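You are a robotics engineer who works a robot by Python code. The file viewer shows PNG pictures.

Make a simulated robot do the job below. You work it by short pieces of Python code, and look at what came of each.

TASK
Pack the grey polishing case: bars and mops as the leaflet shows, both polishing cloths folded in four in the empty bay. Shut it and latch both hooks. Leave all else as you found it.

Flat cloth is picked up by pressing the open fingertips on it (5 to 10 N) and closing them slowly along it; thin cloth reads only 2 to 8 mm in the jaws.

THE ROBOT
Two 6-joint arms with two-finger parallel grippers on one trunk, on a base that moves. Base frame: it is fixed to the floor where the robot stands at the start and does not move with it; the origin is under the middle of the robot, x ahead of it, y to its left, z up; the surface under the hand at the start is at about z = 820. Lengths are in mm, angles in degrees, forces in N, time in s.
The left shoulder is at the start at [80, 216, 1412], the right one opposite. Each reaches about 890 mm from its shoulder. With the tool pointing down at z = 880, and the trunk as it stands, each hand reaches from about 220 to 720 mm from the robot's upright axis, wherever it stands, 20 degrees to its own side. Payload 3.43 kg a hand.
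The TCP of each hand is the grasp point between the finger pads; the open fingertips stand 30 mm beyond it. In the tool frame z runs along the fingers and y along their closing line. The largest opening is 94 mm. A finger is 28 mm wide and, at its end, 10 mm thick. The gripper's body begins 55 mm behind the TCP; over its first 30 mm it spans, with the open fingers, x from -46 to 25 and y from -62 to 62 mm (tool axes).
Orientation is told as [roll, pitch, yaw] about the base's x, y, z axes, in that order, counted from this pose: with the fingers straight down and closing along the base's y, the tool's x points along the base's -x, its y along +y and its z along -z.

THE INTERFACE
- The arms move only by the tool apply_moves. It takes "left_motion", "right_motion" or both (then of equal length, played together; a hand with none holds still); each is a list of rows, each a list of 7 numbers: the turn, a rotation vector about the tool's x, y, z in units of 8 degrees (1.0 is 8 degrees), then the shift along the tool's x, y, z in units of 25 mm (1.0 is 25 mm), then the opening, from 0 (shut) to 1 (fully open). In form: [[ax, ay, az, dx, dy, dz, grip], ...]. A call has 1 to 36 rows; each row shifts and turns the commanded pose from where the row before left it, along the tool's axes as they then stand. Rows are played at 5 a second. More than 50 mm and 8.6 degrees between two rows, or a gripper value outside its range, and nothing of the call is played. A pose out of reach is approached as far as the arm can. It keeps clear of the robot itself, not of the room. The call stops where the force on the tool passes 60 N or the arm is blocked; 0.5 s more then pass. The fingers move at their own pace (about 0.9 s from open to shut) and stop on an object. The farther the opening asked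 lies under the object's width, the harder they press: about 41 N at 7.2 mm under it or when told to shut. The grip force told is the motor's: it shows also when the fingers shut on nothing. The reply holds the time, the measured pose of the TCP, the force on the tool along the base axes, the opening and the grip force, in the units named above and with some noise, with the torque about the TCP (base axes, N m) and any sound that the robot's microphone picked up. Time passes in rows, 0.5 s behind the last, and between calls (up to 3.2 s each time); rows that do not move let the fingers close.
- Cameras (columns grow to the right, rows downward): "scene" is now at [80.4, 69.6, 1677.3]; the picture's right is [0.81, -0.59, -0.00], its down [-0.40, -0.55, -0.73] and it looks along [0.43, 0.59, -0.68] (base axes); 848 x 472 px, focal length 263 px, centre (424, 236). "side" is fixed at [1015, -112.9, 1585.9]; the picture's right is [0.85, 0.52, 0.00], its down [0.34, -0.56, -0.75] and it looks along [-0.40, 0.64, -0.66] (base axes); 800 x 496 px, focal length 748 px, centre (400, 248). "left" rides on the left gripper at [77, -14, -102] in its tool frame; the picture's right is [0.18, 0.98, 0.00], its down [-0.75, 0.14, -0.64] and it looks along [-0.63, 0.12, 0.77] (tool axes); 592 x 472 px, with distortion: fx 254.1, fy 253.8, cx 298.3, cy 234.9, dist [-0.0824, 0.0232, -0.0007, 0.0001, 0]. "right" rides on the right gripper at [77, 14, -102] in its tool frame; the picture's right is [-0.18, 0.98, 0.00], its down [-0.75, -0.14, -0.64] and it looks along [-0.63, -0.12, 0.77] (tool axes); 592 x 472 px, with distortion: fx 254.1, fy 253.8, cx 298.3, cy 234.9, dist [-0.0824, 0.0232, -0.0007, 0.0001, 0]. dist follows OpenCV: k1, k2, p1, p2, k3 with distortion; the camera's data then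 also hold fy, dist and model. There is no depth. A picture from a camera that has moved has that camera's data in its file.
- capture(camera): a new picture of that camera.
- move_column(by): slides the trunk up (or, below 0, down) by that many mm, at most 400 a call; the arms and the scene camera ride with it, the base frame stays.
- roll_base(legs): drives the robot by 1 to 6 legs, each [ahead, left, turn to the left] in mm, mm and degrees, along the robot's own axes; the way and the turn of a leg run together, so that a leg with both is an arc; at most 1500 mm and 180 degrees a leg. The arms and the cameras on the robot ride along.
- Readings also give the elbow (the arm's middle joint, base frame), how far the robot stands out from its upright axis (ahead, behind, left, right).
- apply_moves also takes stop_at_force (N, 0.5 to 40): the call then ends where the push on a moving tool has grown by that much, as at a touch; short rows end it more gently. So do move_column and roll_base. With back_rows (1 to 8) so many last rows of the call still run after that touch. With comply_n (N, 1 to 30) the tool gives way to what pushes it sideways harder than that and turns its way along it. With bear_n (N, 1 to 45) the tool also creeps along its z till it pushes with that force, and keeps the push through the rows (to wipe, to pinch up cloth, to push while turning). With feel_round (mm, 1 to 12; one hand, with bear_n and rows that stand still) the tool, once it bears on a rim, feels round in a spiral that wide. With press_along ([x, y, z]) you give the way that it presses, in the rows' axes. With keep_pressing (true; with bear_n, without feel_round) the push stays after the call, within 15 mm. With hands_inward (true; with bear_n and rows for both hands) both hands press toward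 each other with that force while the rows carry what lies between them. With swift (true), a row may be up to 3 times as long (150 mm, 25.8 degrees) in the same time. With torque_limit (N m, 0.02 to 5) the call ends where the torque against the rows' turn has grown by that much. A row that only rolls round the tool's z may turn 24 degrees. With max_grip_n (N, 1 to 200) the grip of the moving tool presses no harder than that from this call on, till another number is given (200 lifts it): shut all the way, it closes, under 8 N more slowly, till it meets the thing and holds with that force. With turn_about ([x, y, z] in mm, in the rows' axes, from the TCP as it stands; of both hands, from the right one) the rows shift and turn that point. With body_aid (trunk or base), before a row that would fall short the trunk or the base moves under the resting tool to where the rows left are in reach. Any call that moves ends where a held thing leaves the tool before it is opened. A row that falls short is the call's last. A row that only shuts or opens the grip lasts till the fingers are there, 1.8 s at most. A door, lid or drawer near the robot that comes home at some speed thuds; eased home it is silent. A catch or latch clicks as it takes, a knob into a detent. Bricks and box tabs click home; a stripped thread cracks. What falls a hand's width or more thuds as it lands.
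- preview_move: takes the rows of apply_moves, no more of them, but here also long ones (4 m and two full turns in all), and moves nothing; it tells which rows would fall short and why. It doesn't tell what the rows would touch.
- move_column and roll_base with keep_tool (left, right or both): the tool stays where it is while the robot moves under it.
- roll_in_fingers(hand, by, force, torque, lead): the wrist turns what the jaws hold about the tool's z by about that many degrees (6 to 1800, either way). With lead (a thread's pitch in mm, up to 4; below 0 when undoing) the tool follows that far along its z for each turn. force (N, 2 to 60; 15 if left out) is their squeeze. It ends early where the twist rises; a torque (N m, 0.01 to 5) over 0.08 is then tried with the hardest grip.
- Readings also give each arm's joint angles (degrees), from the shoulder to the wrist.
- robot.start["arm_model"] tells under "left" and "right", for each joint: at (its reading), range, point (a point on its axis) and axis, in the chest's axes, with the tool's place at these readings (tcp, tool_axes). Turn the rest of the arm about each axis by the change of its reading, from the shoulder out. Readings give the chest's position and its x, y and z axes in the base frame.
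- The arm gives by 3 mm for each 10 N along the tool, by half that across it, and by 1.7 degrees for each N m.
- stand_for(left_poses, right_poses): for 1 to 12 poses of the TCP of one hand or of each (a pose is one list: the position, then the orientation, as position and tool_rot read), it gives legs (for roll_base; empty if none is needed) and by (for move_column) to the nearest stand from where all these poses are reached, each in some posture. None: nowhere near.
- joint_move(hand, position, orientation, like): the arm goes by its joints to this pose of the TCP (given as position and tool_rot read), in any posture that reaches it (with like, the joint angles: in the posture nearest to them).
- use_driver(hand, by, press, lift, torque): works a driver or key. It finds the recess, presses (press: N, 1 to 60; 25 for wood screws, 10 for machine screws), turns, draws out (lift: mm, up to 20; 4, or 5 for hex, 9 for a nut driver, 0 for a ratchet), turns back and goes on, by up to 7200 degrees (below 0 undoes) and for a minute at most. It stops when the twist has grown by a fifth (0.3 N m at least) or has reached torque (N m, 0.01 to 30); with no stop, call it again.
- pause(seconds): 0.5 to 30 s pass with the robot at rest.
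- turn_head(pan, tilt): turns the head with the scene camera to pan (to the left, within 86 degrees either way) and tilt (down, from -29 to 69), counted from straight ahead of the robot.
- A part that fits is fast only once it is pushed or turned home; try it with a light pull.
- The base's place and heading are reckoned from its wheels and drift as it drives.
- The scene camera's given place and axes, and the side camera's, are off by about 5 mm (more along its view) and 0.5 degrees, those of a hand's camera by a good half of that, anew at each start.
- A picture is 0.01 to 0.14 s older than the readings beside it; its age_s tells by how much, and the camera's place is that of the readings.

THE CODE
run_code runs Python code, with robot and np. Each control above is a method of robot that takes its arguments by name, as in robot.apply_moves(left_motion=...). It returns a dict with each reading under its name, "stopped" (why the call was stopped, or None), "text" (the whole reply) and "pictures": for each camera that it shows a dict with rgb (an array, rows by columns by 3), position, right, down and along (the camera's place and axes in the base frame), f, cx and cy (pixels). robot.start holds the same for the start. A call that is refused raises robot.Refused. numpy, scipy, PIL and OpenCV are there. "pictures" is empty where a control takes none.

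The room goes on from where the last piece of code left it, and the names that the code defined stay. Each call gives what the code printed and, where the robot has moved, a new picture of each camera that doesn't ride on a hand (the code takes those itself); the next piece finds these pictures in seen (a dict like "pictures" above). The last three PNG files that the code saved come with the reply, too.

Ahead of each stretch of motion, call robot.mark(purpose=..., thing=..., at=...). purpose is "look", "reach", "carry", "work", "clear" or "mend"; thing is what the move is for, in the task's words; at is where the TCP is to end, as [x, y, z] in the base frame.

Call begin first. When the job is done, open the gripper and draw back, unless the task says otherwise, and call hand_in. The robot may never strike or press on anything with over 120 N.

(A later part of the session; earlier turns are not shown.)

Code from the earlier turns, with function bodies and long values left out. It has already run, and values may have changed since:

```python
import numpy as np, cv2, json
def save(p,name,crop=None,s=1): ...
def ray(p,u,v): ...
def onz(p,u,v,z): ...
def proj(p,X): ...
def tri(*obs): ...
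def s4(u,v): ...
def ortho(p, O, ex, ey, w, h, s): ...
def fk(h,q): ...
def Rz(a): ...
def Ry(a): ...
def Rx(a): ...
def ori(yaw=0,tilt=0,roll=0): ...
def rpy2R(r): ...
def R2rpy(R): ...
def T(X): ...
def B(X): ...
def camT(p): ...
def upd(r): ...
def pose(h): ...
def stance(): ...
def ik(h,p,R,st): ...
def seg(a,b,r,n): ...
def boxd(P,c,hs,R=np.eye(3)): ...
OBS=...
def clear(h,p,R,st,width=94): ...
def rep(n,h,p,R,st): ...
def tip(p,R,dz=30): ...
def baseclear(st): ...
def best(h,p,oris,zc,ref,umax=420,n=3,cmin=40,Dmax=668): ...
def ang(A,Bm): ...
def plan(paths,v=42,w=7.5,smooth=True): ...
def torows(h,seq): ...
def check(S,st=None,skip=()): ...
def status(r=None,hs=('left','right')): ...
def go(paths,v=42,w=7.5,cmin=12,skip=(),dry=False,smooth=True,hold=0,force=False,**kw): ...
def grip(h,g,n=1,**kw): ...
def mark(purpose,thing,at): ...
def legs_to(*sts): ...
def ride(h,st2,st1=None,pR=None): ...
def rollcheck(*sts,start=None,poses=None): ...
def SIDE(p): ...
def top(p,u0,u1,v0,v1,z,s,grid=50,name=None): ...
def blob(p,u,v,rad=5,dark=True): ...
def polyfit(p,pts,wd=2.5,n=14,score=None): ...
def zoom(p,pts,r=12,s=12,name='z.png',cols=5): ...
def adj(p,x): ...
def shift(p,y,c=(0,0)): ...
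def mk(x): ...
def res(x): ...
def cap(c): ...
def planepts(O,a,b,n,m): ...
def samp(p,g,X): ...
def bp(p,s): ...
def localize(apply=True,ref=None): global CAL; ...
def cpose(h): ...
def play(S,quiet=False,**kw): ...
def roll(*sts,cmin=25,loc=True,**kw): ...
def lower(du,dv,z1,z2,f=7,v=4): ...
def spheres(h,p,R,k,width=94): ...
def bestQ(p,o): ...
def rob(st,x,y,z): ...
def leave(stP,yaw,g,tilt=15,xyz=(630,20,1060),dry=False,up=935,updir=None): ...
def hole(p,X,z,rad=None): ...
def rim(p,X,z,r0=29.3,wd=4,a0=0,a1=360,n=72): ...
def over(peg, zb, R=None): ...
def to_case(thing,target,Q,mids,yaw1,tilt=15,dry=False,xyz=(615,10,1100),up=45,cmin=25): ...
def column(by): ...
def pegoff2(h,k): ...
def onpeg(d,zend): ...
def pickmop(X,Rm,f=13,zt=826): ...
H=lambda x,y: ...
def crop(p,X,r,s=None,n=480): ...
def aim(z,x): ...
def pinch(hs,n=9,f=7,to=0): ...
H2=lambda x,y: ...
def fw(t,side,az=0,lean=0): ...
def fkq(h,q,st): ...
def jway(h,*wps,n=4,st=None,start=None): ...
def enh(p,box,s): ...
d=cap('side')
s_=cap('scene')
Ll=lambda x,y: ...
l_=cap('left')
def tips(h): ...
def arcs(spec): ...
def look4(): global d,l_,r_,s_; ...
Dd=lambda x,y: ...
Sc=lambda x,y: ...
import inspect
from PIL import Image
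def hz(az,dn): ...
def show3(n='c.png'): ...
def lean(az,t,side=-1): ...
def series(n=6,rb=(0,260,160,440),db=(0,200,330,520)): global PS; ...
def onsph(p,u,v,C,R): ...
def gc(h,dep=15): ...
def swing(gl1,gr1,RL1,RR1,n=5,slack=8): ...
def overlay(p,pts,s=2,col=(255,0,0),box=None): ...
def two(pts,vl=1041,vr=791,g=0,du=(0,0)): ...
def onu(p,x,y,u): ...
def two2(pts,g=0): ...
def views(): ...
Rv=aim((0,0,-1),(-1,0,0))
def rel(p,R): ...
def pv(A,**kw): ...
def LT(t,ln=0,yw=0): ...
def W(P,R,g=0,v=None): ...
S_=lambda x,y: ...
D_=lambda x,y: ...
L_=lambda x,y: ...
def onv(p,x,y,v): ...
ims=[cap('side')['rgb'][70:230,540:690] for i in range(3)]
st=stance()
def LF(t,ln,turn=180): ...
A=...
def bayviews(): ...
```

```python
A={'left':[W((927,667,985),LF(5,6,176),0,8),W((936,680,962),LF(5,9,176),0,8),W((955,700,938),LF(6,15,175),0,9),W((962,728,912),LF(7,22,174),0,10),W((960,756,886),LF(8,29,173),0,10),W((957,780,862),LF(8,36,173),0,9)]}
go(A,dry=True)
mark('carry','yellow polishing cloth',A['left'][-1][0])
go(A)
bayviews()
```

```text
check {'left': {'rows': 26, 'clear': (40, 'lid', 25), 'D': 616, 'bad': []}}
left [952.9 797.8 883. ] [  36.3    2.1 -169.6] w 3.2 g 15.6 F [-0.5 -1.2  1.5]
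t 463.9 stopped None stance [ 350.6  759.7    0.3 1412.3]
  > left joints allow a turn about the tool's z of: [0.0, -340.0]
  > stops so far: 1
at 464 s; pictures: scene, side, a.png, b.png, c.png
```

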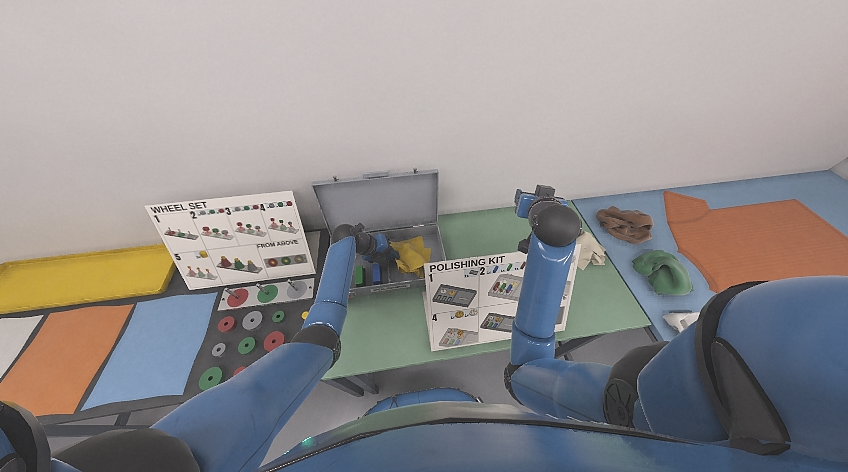

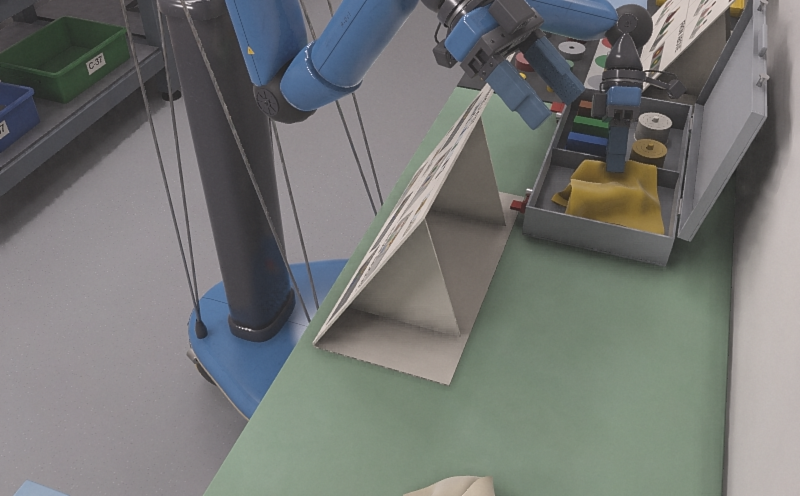

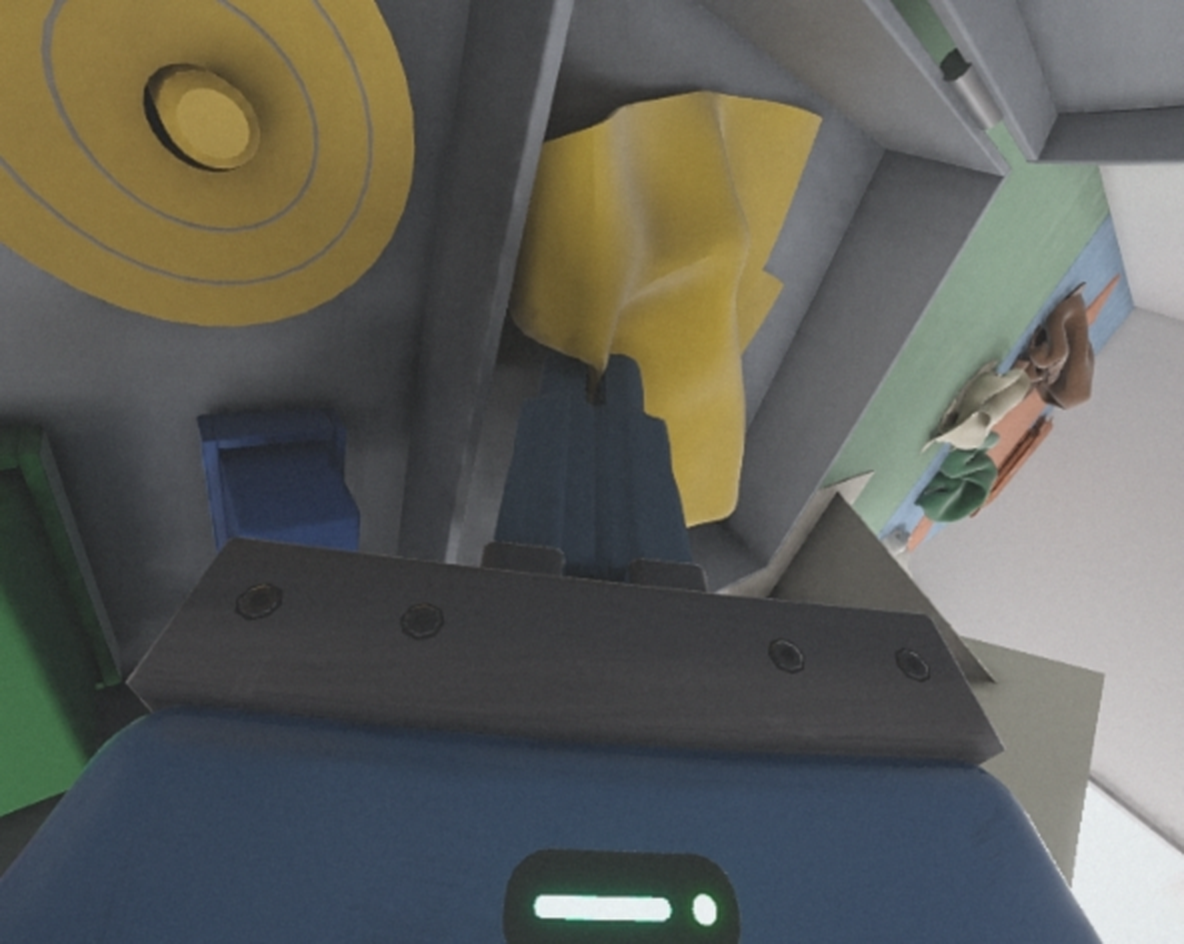

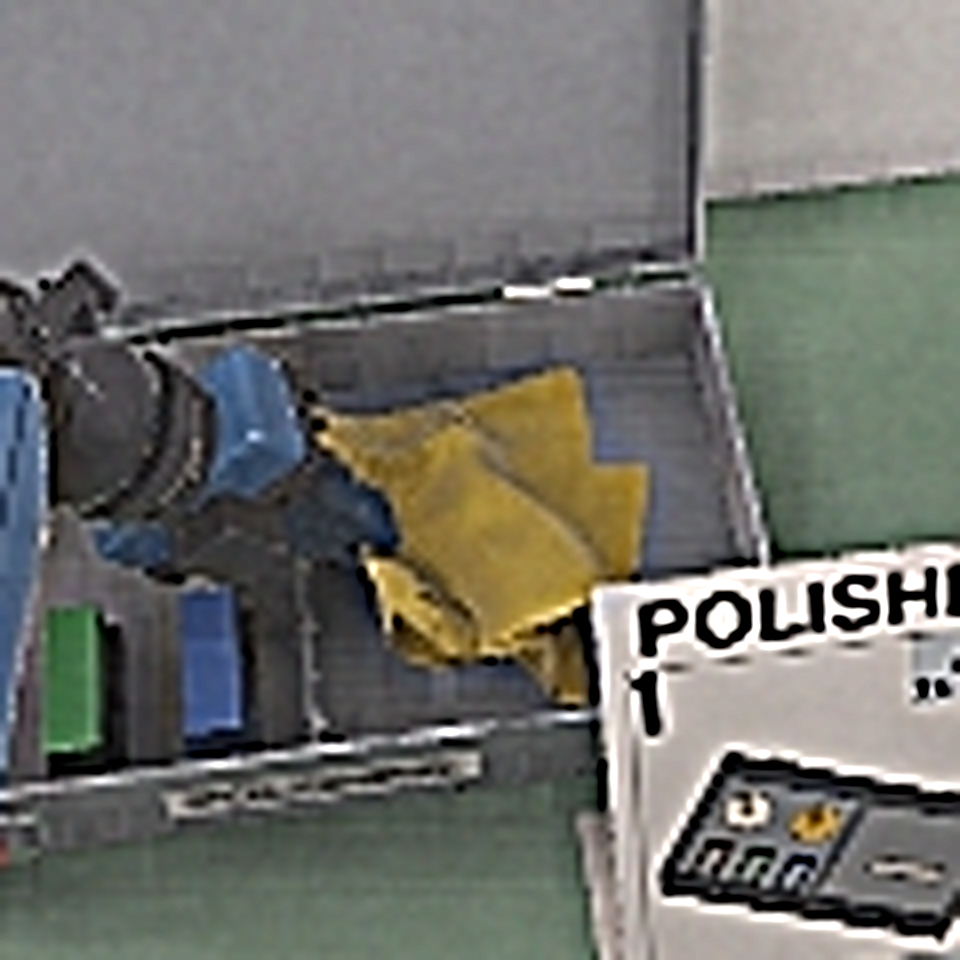

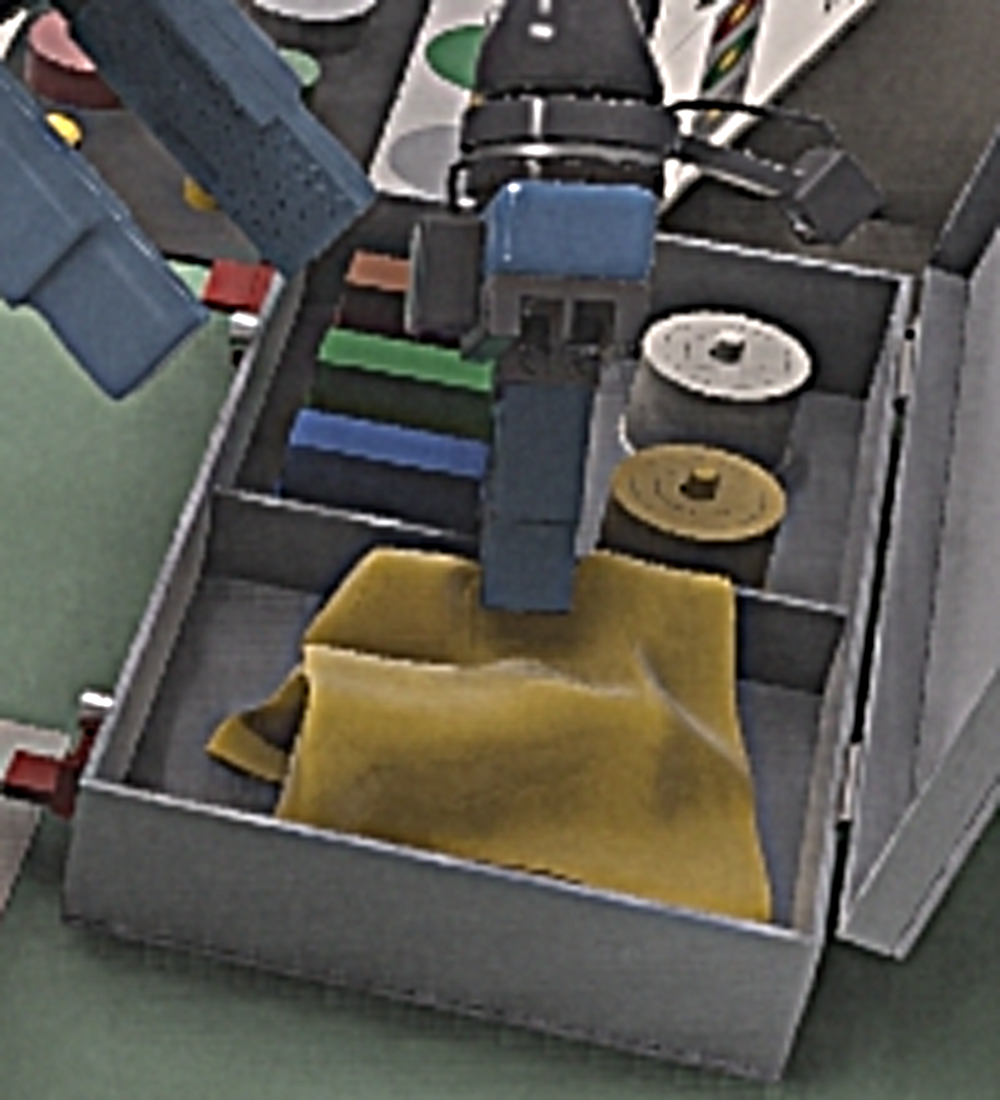

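```python
a=top(s_,835,1075,610,830,832,4,name='a.png');b=top(d,835,1075,610,830,832,4,name='b.png');c=top(l_,835,1075,610,830,832,4,name='c.png')
Image.fromarray(np.hstack([np.array(Image.open(n).convert('RGB')) for n in ('a.png','b.png','c.png')])).resize((1980,720),Image.LANCZOS).save('d.png')
print('hump near',tri(S_(485,650),D_(305,648)))
print('hump far',tri(S_(460,420),D_(645,690),L_(715,95)))
print('top far corner',tri(S_(575,370),L_(822,117)))
print('inner corner',tri(S_(648,465),L_(782,280)))
print('ridge far',tri(S_(312,410),D_(733,578)))
print('ridge near',tri(S_(368,555),D_(372,552)))
print('bottom near',tri(S_(565,700),D_(208,748)))
```

```text
hump near (array([894.1, 744.7, 852.9]), [0.6873247367136185, 0.6873247367134874])
hump far (array([1020.2,  754.6,  850. ]), [11.701441422864278, 18.121886269445408, 21.085498977914476])
top far corner (array([1055.3,  684.1,  828.1]), [1.2240237420686357, 1.2240237420680418])
inner corner (array([995.5, 657. , 826.9]), [0.517975848239267, 0.517975848239422])
ridge far (array([1021. ,  810.9,  868.3]), [1.7997433845052628, 1.7997433845055353])
ridge near (array([917.9, 784.7, 878.8]), [13.15090251113715, 13.150902511137131])
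bottom near (array([874.1, 711.4, 830.9]), [1.8950077883898644, 1.8950077883896055])
at 464 s; pictures: b.png, c.png, d.png
```

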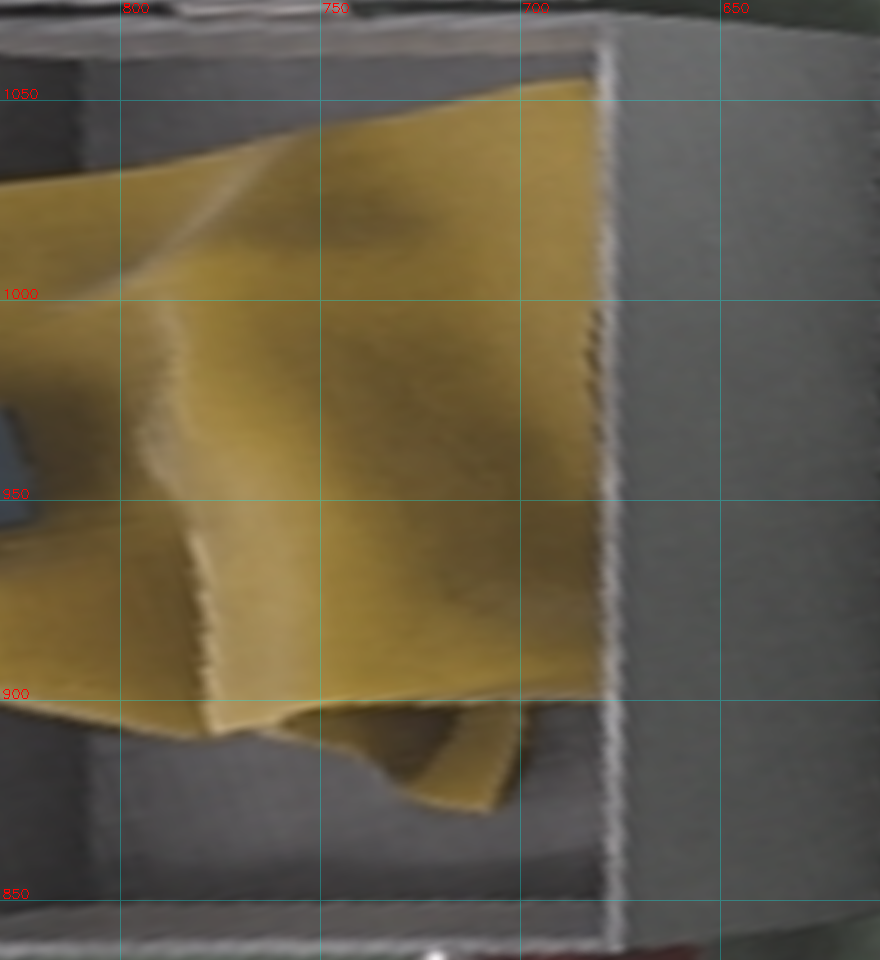

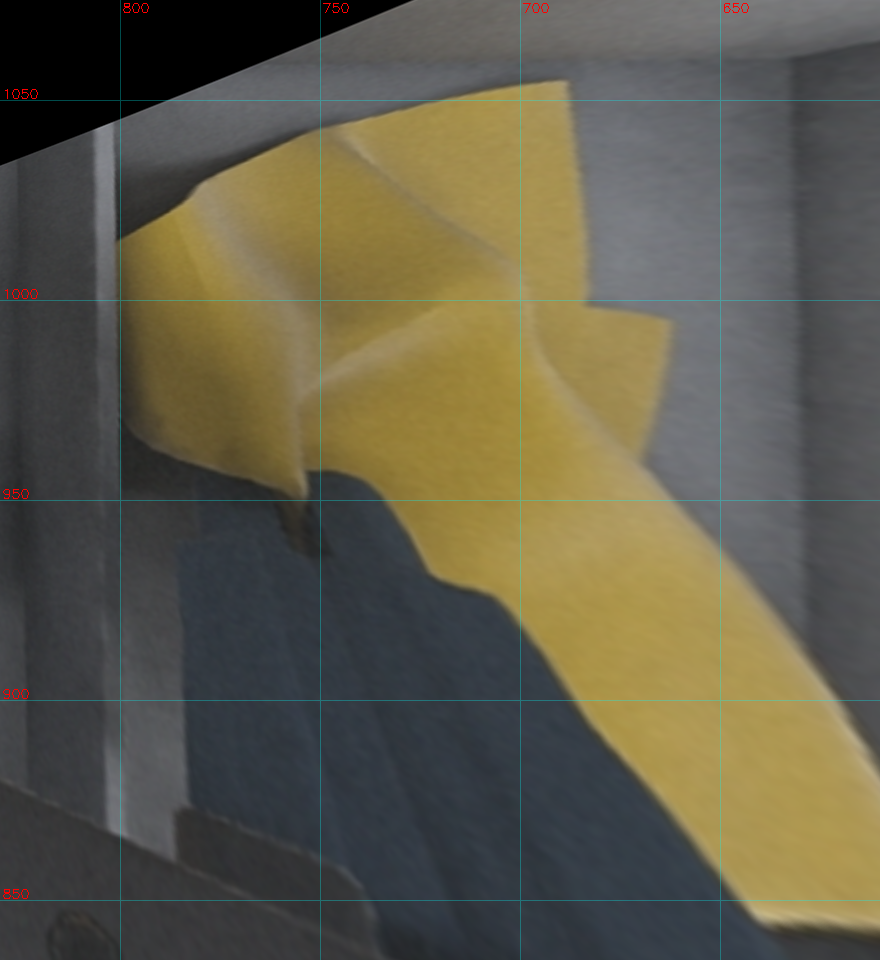

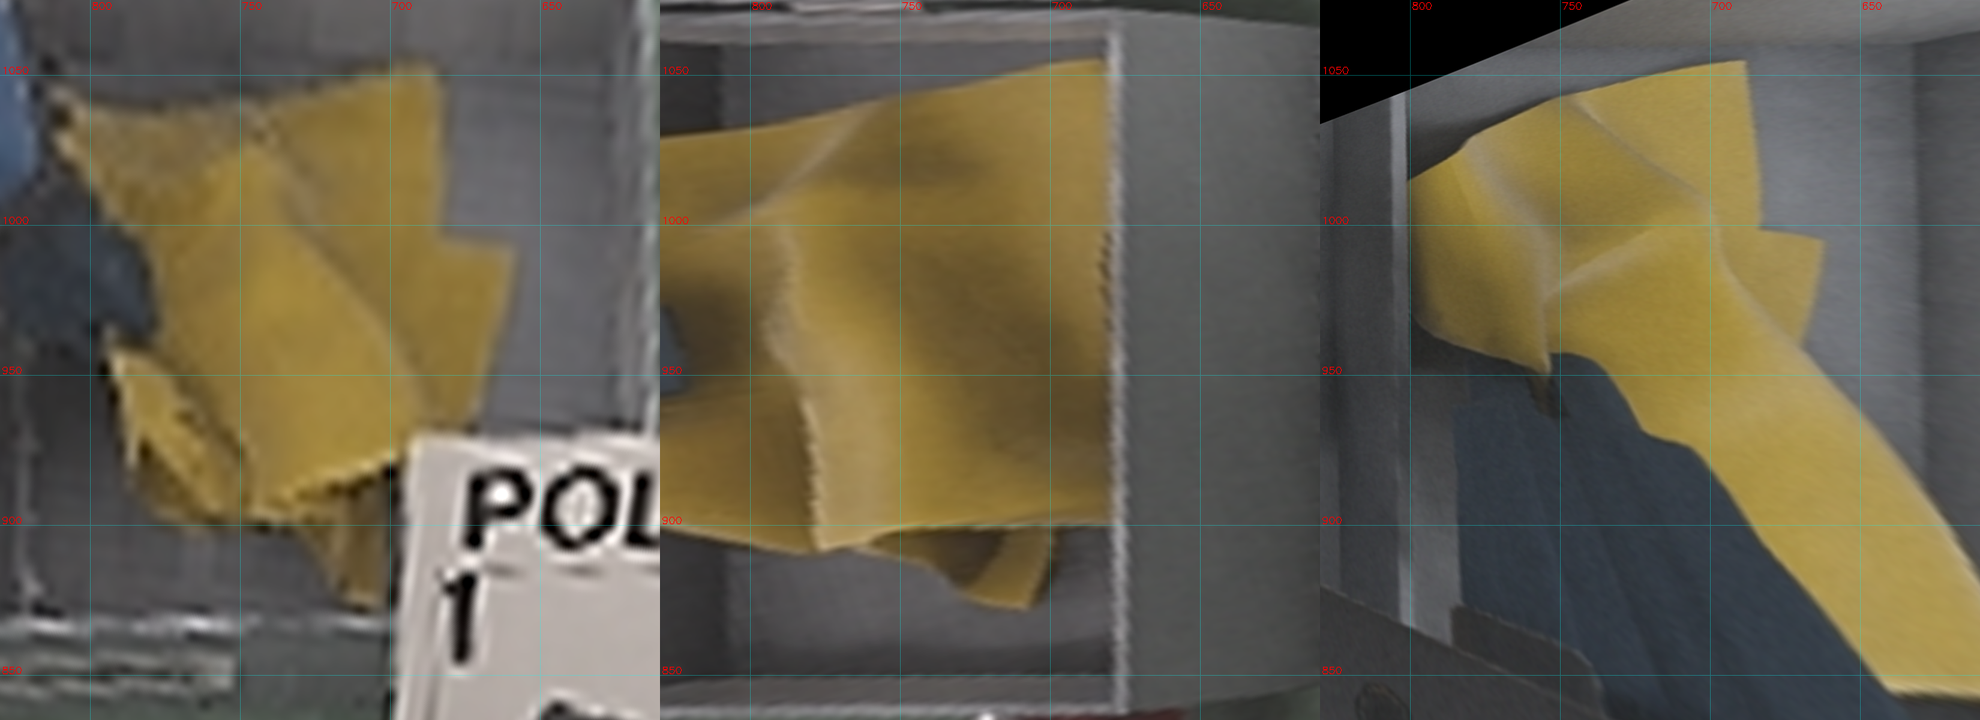

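```python
st=stance()
for P,t,ln,tu in (((950,565,1035),8,5,176),((950,565,990),10,5,176),((950,580,990),8,8,176),((950,620,990),8,8,176),((950,680,965),6,15,176)):
    R=LF(t,ln,tu);rep(str((P,t,ln,tu)),'left',tip(np.array(P,float),R),R,st)
print(pose('right')[0],tips('right'))
```

```text
((950, 565, 1035), 8, 5, 176) left ok D642 [ -39.   52.    0.   53.   -1.  -96. -137.] [('leaflet', 81), ('lid', 104)]
((950, 565, 990), 10, 5, 176) left ok D648 [ -39.   49.    0.   50.   -2.  -89. -137.] [('leaflet', 60), ('lid', 89)]
((950, 580, 990), 8, 8, 176) left ok D638 [ -37.   47.    0.   55.    2.  -91. -139.] [('leaflet', 54), ('lid', 81)]
((950, 620, 990), 8, 8, 176) left ok D616 [ -34.   42.    0.   64.    2.  -95. -142.] [('leaflet', 49), ('lid', 81)]
((950, 680, 965), 6, 15, 176) left ok D592 [ -26.   34.    0.   73.   11.  -95. -148.] [('lid', 66), ('leaflet', 67)]
[ 872.8  420.9 1185. ] [ 896.6  412.  1169.1]
at 464 s; pictures: none, as the robot has not moved
```

```python
for P,t,ln,tu in (((950,580,975),4,5,176),((950,600,950),4,5,176),((950,600,950),0,10,176),((950,620,935),2,10,176),((950,620,935),0,20,176),((950,650,925),2,15,176),((950,650,925),2,25,176),((950,690,905),4,22,176),((950,690,905),4,30,174),((955,740,880),6,30,174)):
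    R=LF(t,ln,tu);rep(str((P,t,ln,tu)),'left',tip(np.array(P,float),R),R,st)
print(OBS)
```

```text
((950, 580, 975), 4, 5, 176) left ok D661 [ -37.   52.    0.   42.    2.  -88. -139.] [('leaflet', 62), ('lid', 65)]
((950, 600, 950), 4, 5, 176) left ok D658 [ -35.   49.    0.   44.    2.  -87. -141.] [('leaflet', 45), ('lid', 60)]
((950, 600, 950), 0, 10, 176) left ok D661 [ -33.   50.    0.   42.    8.  -87. -143.] [('lid', 48), ('leaflet', 50)]
((950, 620, 935), 2, 10, 176) left ok D650 [ -32.   45.    0.   49.    7.  -87. -144.] [('leaflet', 37), ('lid', 51)]
((950, 620, 935), 0, 20, 176) left ok D643 [ -28.   42.    0.   53.   18.  -85. -148.] [('lid', 43), ('leaflet', 47)]
((950, 650, 925), 2, 15, 176) left ok D633 [ -28.   39.    0.   57.   12.  -87. -148.] [('leaflet', 45), ('lid', 48)]
((950, 650, 925), 2, 25, 176) left ok D624 [ -24.   36.    0.   61.   22.  -84. -152.] [('lid', 45), ('leaflet', 63)]
((950, 690, 905), 4, 22, 176) left ok D615 [ -22.   32.    0.   65.   19.  -84. -154.] [('lid', 48), ('leaflet', 77)]
((950, 690, 905), 4, 30, 174) left ok D613 [ -19.   30.    0.   65.   27.  -82. -155.] [('lid', 46), ('leaflet', 97)]
((955, 740, 880), 6, 30, 174) left ok D612 [ -14.   27.    0.   66.   28.  -80. -161.] [('lid', 42), ('wall', 120)]
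{'leaflet': (array([712. , 499.5, 957. ]), array([  2., 211., 151.]), array([[ 0.9, -0. ,  0.5],
       [ 0. ,  1. ,  0. ],
       [-0.5,  0. ,  0.9]])), 'leafsup': (array([772., 500., 895.]), array([ 40., 128.,  75.]), array([[1., 0., 0.],
       [0., 1., 0.],
       [0., 0., 1.]])), 'wall': (array([1265.,  500., 1000.]), array([ 100., 3000., 1000.]), array([[1., 0., 0.],
       [0., 1., 0.],
       [0., 0., 1.]])), 'lid': (array([1095.,  818.,  989.]), array([  9., 202., 114.]), array([[ 1. , -0. ,  0.2],
       [ 0. ,  1. ,  0. ],
       [-0.2,  0. ,  1. ]])), 'leaflet2': (array([1023., 1293.,  955.]), array([  2., 213., 151.]), array([[ 0.9,  0. ,  0.5],
       [ 0. ,  1. ,  0. ],
       [-0.5,  0. ,  0.9]]))}
at 464 s; pictures: none, as the robot has not moved
```

```python
A={'left':[W((957,758,895),LF(8,28,173),0,10),W((954,725,950),LF(7,17,174),0,13),W((951,690,1015),LF(6,9,176),0,15),W((949,635,1048),LF(7,6,176),0,15),W((948,590,1048),LF(7,5,176),0,14),W((948,570,1020),LF(6,5,176),0,10)]}
go(A,dry=True);print(pv(A))
```

```text
check {'left': {'rows': 28, 'clear': (40, 'lid', 0), 'D': 647, 'bad': []}}
every row is in reach
at 464 s; pictures: scene, side
```

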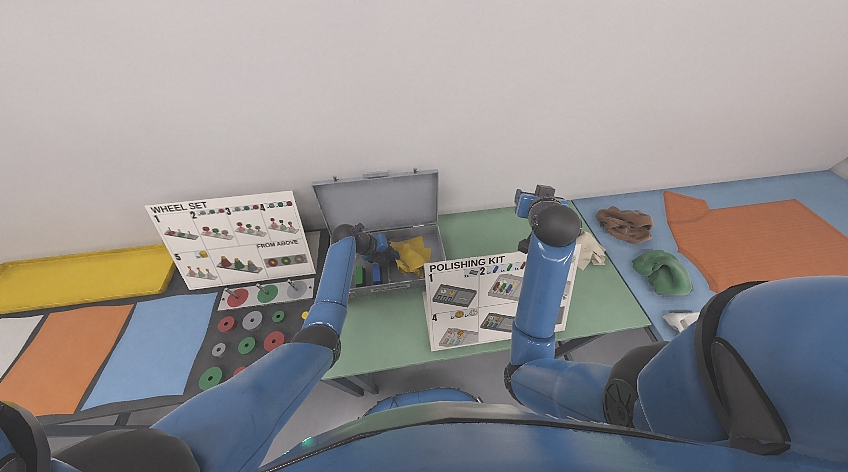

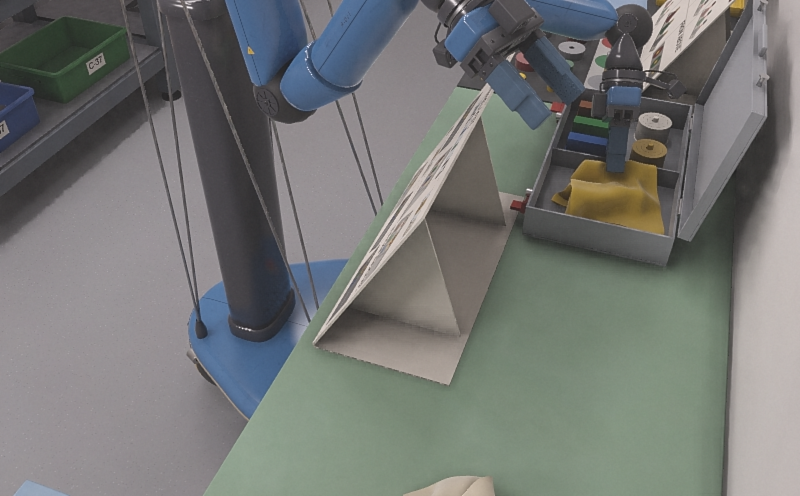

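```python
mark('mend','yellow polishing cloth',A['left'][-1][0])
go(A)
def bayviews():
    look4()
    Image.fromarray(l_['rgb']).resize((1184,944),Image.LANCZOS).save('a.png')
    Image.fromarray(enh(s_,(370,190,490,310),8)).save('b.png')
    Image.fromarray(enh(d,(510,80,710,300),5)).save('c.png')
bayviews()
```

```text
left [ 945.1  573.1 1046. ] [   5.4    5.7 -175.3] w 3.2 g 16.0 F [-0.9 -0.1  2.1]
t 470.2 stopped None stance [ 350.6  759.6    0.3 1412.3]
  > left joints allow a turn about the tool's z of: [30.0, -310.0]
  > stops so far: 1
at 470 s; pictures: scene, side, a.png, b.png, c.png
```

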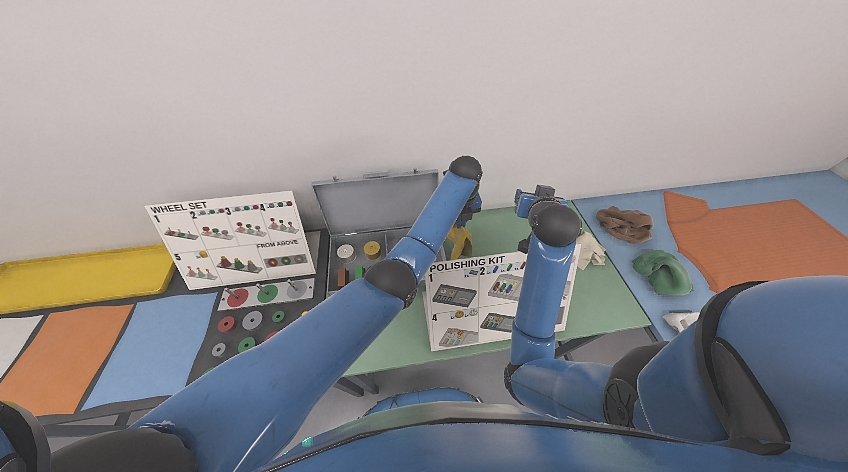

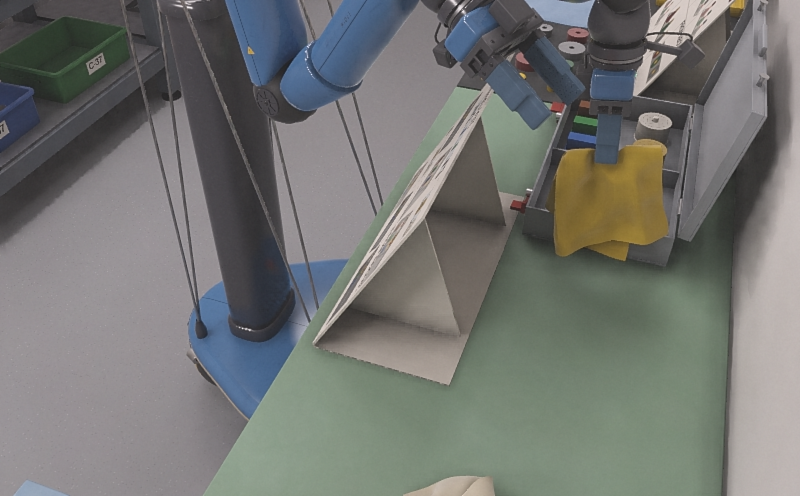

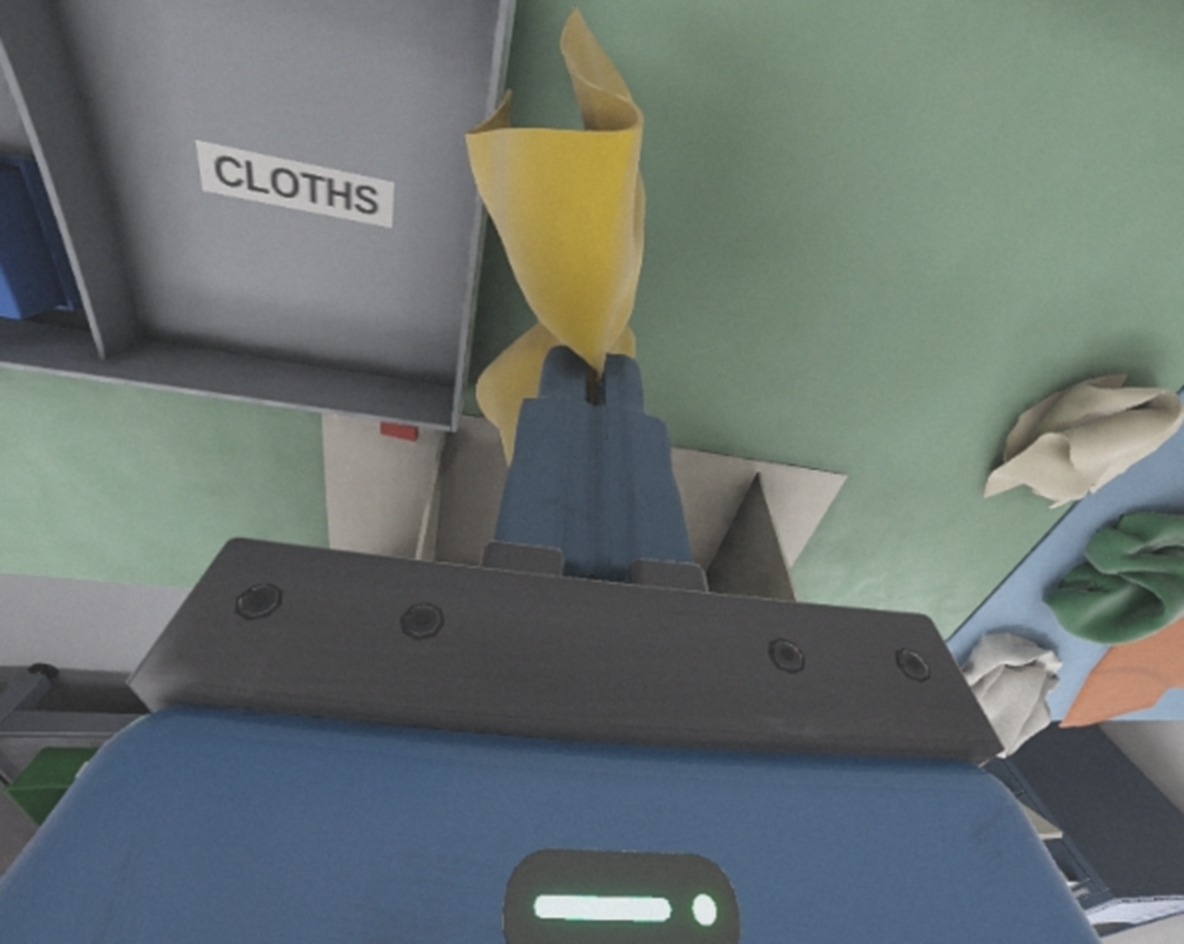

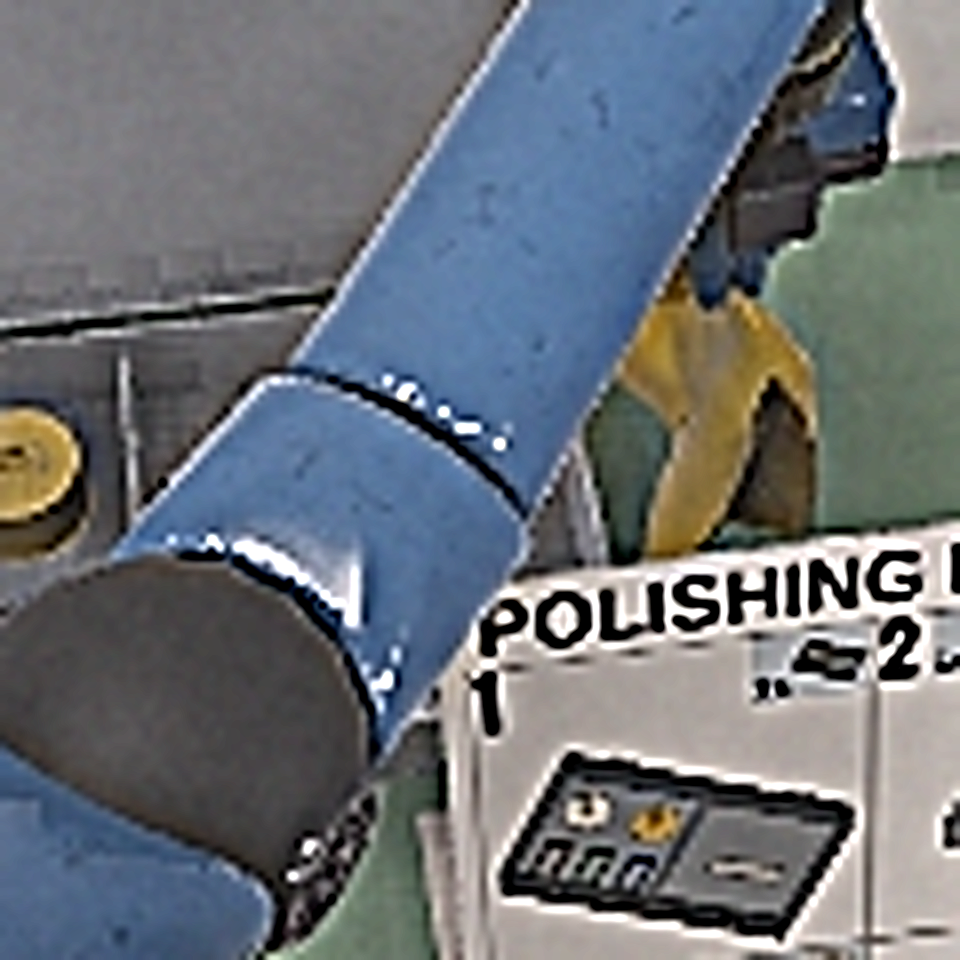

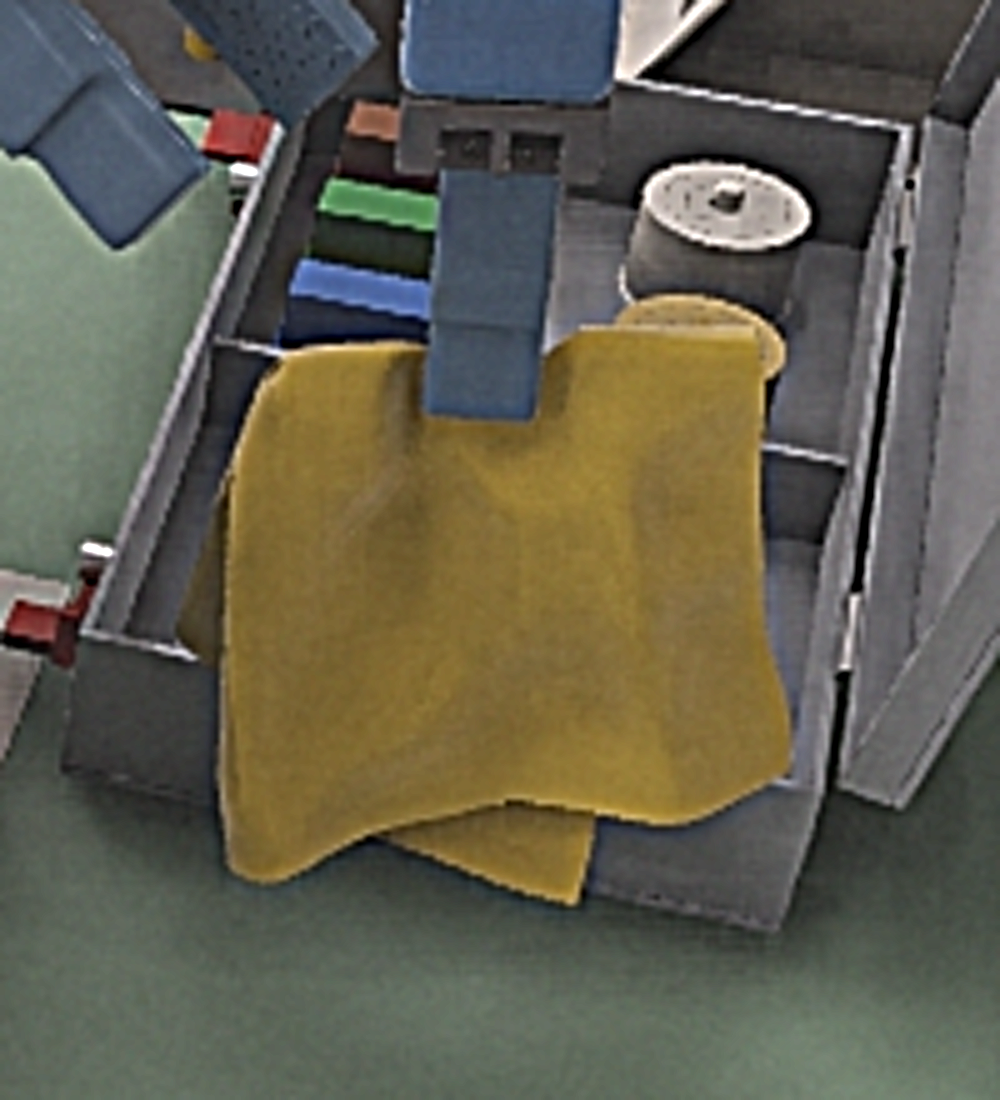

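```python
A={'left':[W((947,563,995),LF(6,5,176),0,9),W((947,582,970),LF(4,7,176),0,10),W((947,620,942),LF(2,15,176),0,11),W((948,657,925),LF(3,22,176),0,11),W((949,697,904),LF(5,28,174),0,11),W((950,742,881),LF(7,33,173),0,11),W((950,783,862),LF(8,36,173),0,9)]}
go(A,dry=True);print(pv(A))
mark('mend','yellow polishing cloth',A['left'][-1][0])
go(A)
bayviews()
```

```text
check {'left': {'rows': 32, 'clear': (38, 'leaflet', 10), 'D': 656, 'bad': []}}
every row is in reach
left [945.5 800.9 883.5] [  36.6    2.2 -169.5] w 3.2 g 15.3 F [-0.8 -1.2  3.3]
t 477.3 stopped None stance [ 350.6  759.5    0.3 1412.3]
  > left joints allow a turn about the tool's z of: [0.0, -340.0]
  > stops so far: 1
at 477 s; pictures: scene, side, a.png, b.png, c.png
```

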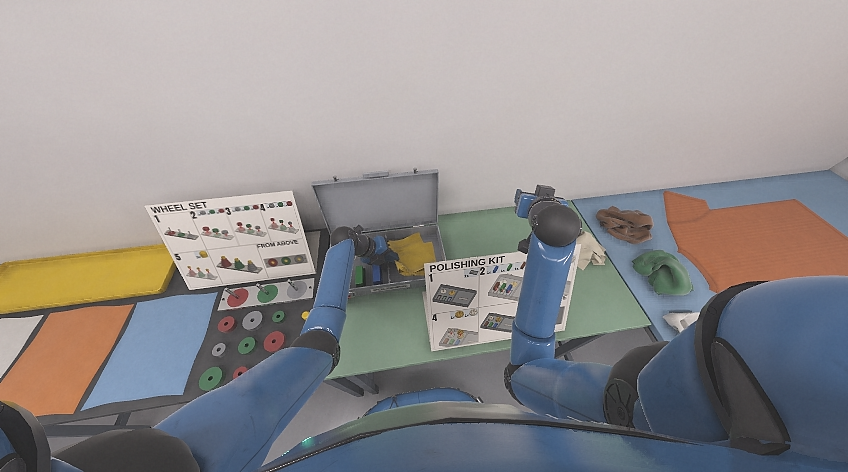

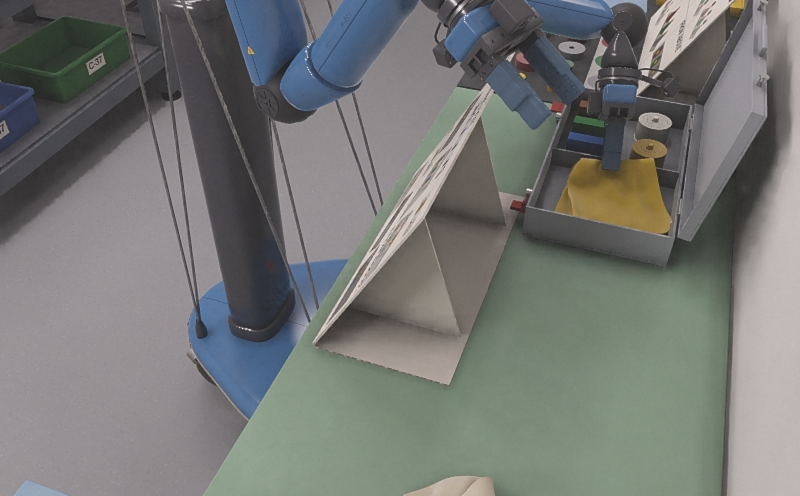

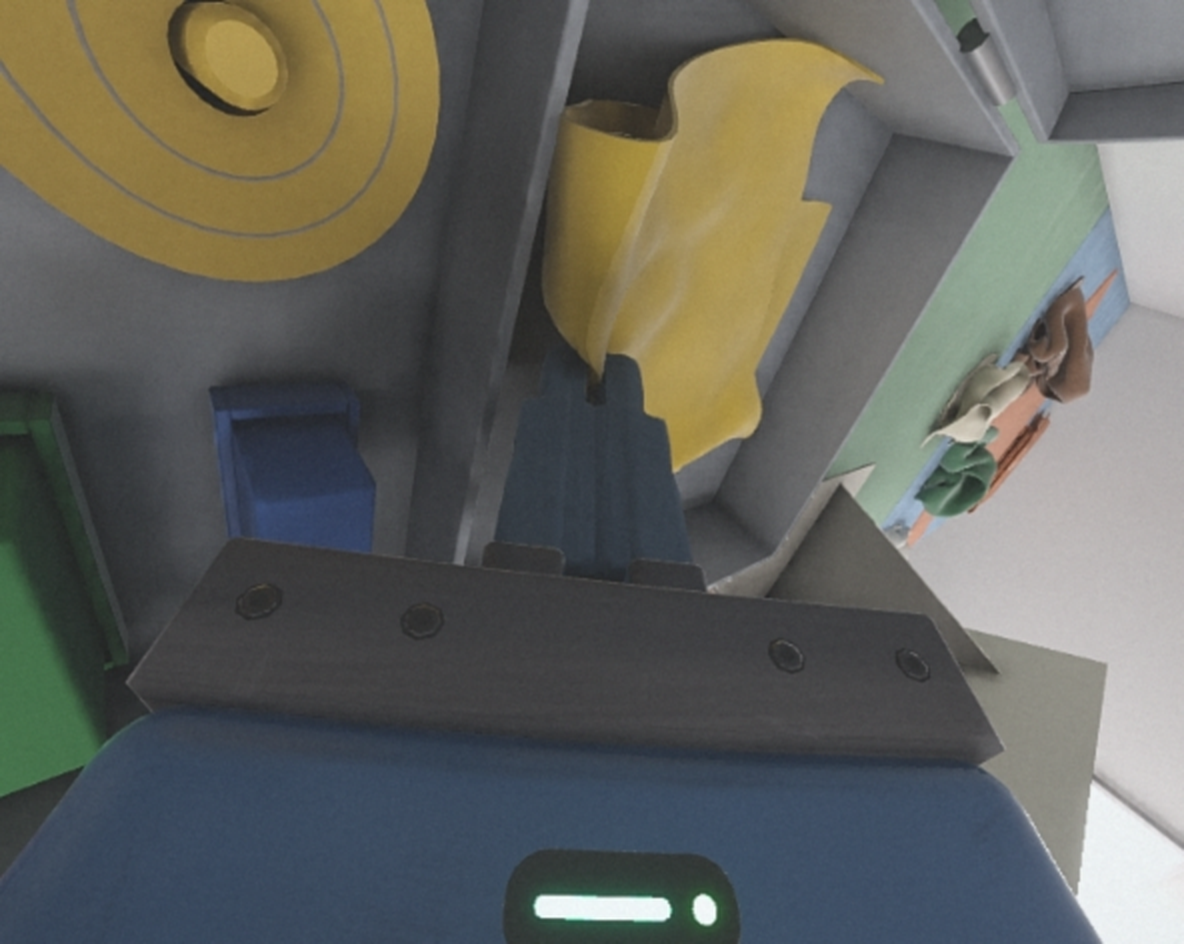

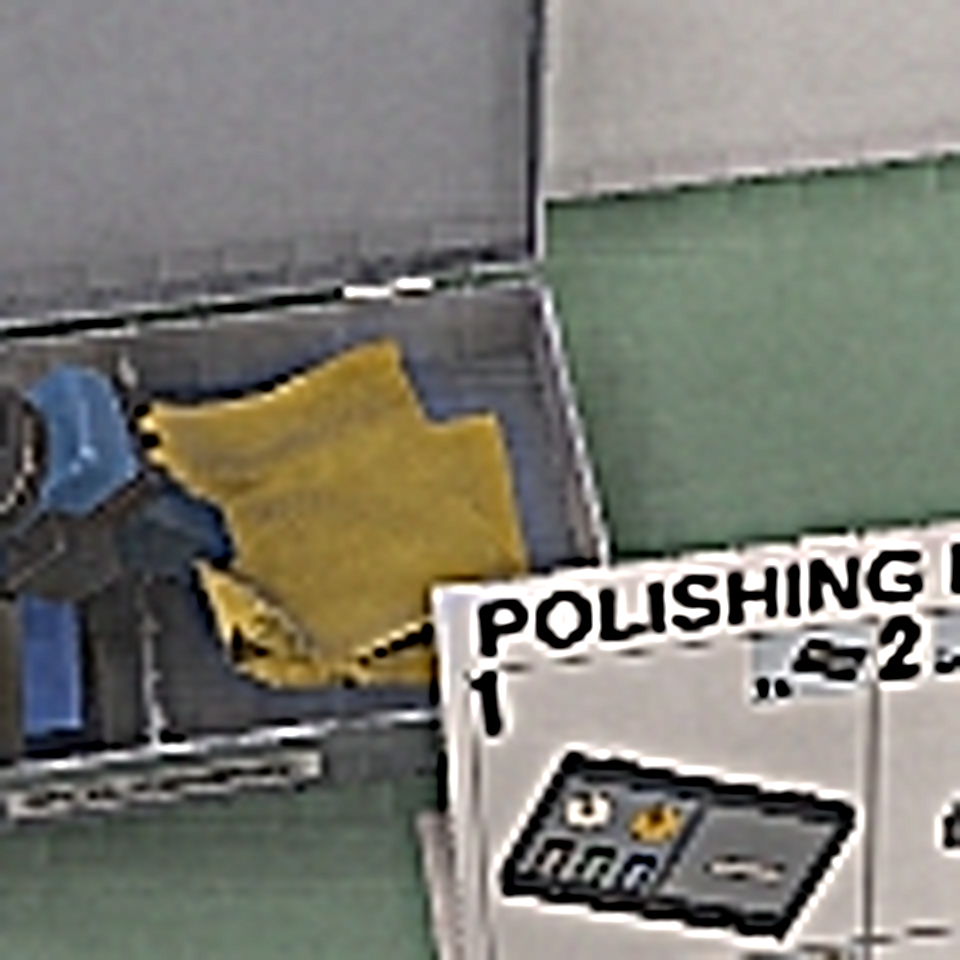

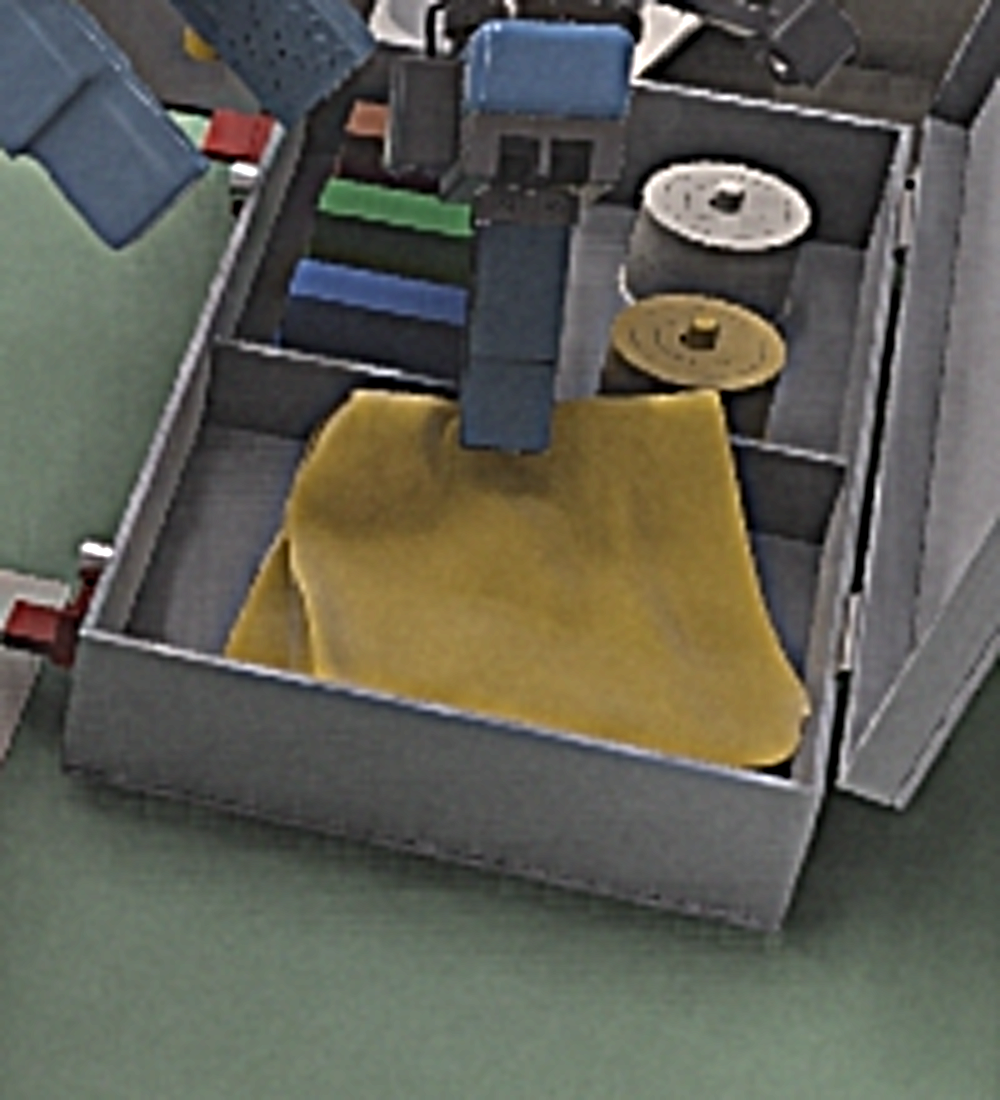

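```python
p,R=cpose('left')
upv=np.array([0,-0.81,0.59])
PLx=np.array([930,830,985.]);Rx_=LF(10,25,150)
A={'left':[(p+upv*3,R,0.12,3),(p+upv*6,R,0.2,3),(p+upv*6-R[:,2]*35,R,0.2,10),W((935,822,935),LF(8,30,168),0.3,22),W((930,815,975),LF(8,24,160),0.4,22)]}
go(A,dry=True)
mark('clear','yellow polishing cloth',A['left'][-1][0])
go(A)
bayviews()
top(l_,835,1075,610,830,832,4,name='b.png');
```

```text
check {'left': {'rows': 12, 'clear': (47, 'lid', 0), 'D': 610, 'bad': []}}
left [ 926.3  827.2 1000.6] [  25.1   -1.2 -158.5] w 36.1 g 0.0 F [-0.3 -0.2  1.3]
t 480.3 stopped None stance [ 350.8  759.7    0.3 1412.3]
  > left joints allow a turn about the tool's z of: [30.0, -310.0]
  > stops so far: 1
at 480 s; pictures: scene, side, a.png, c.png, b.png
```

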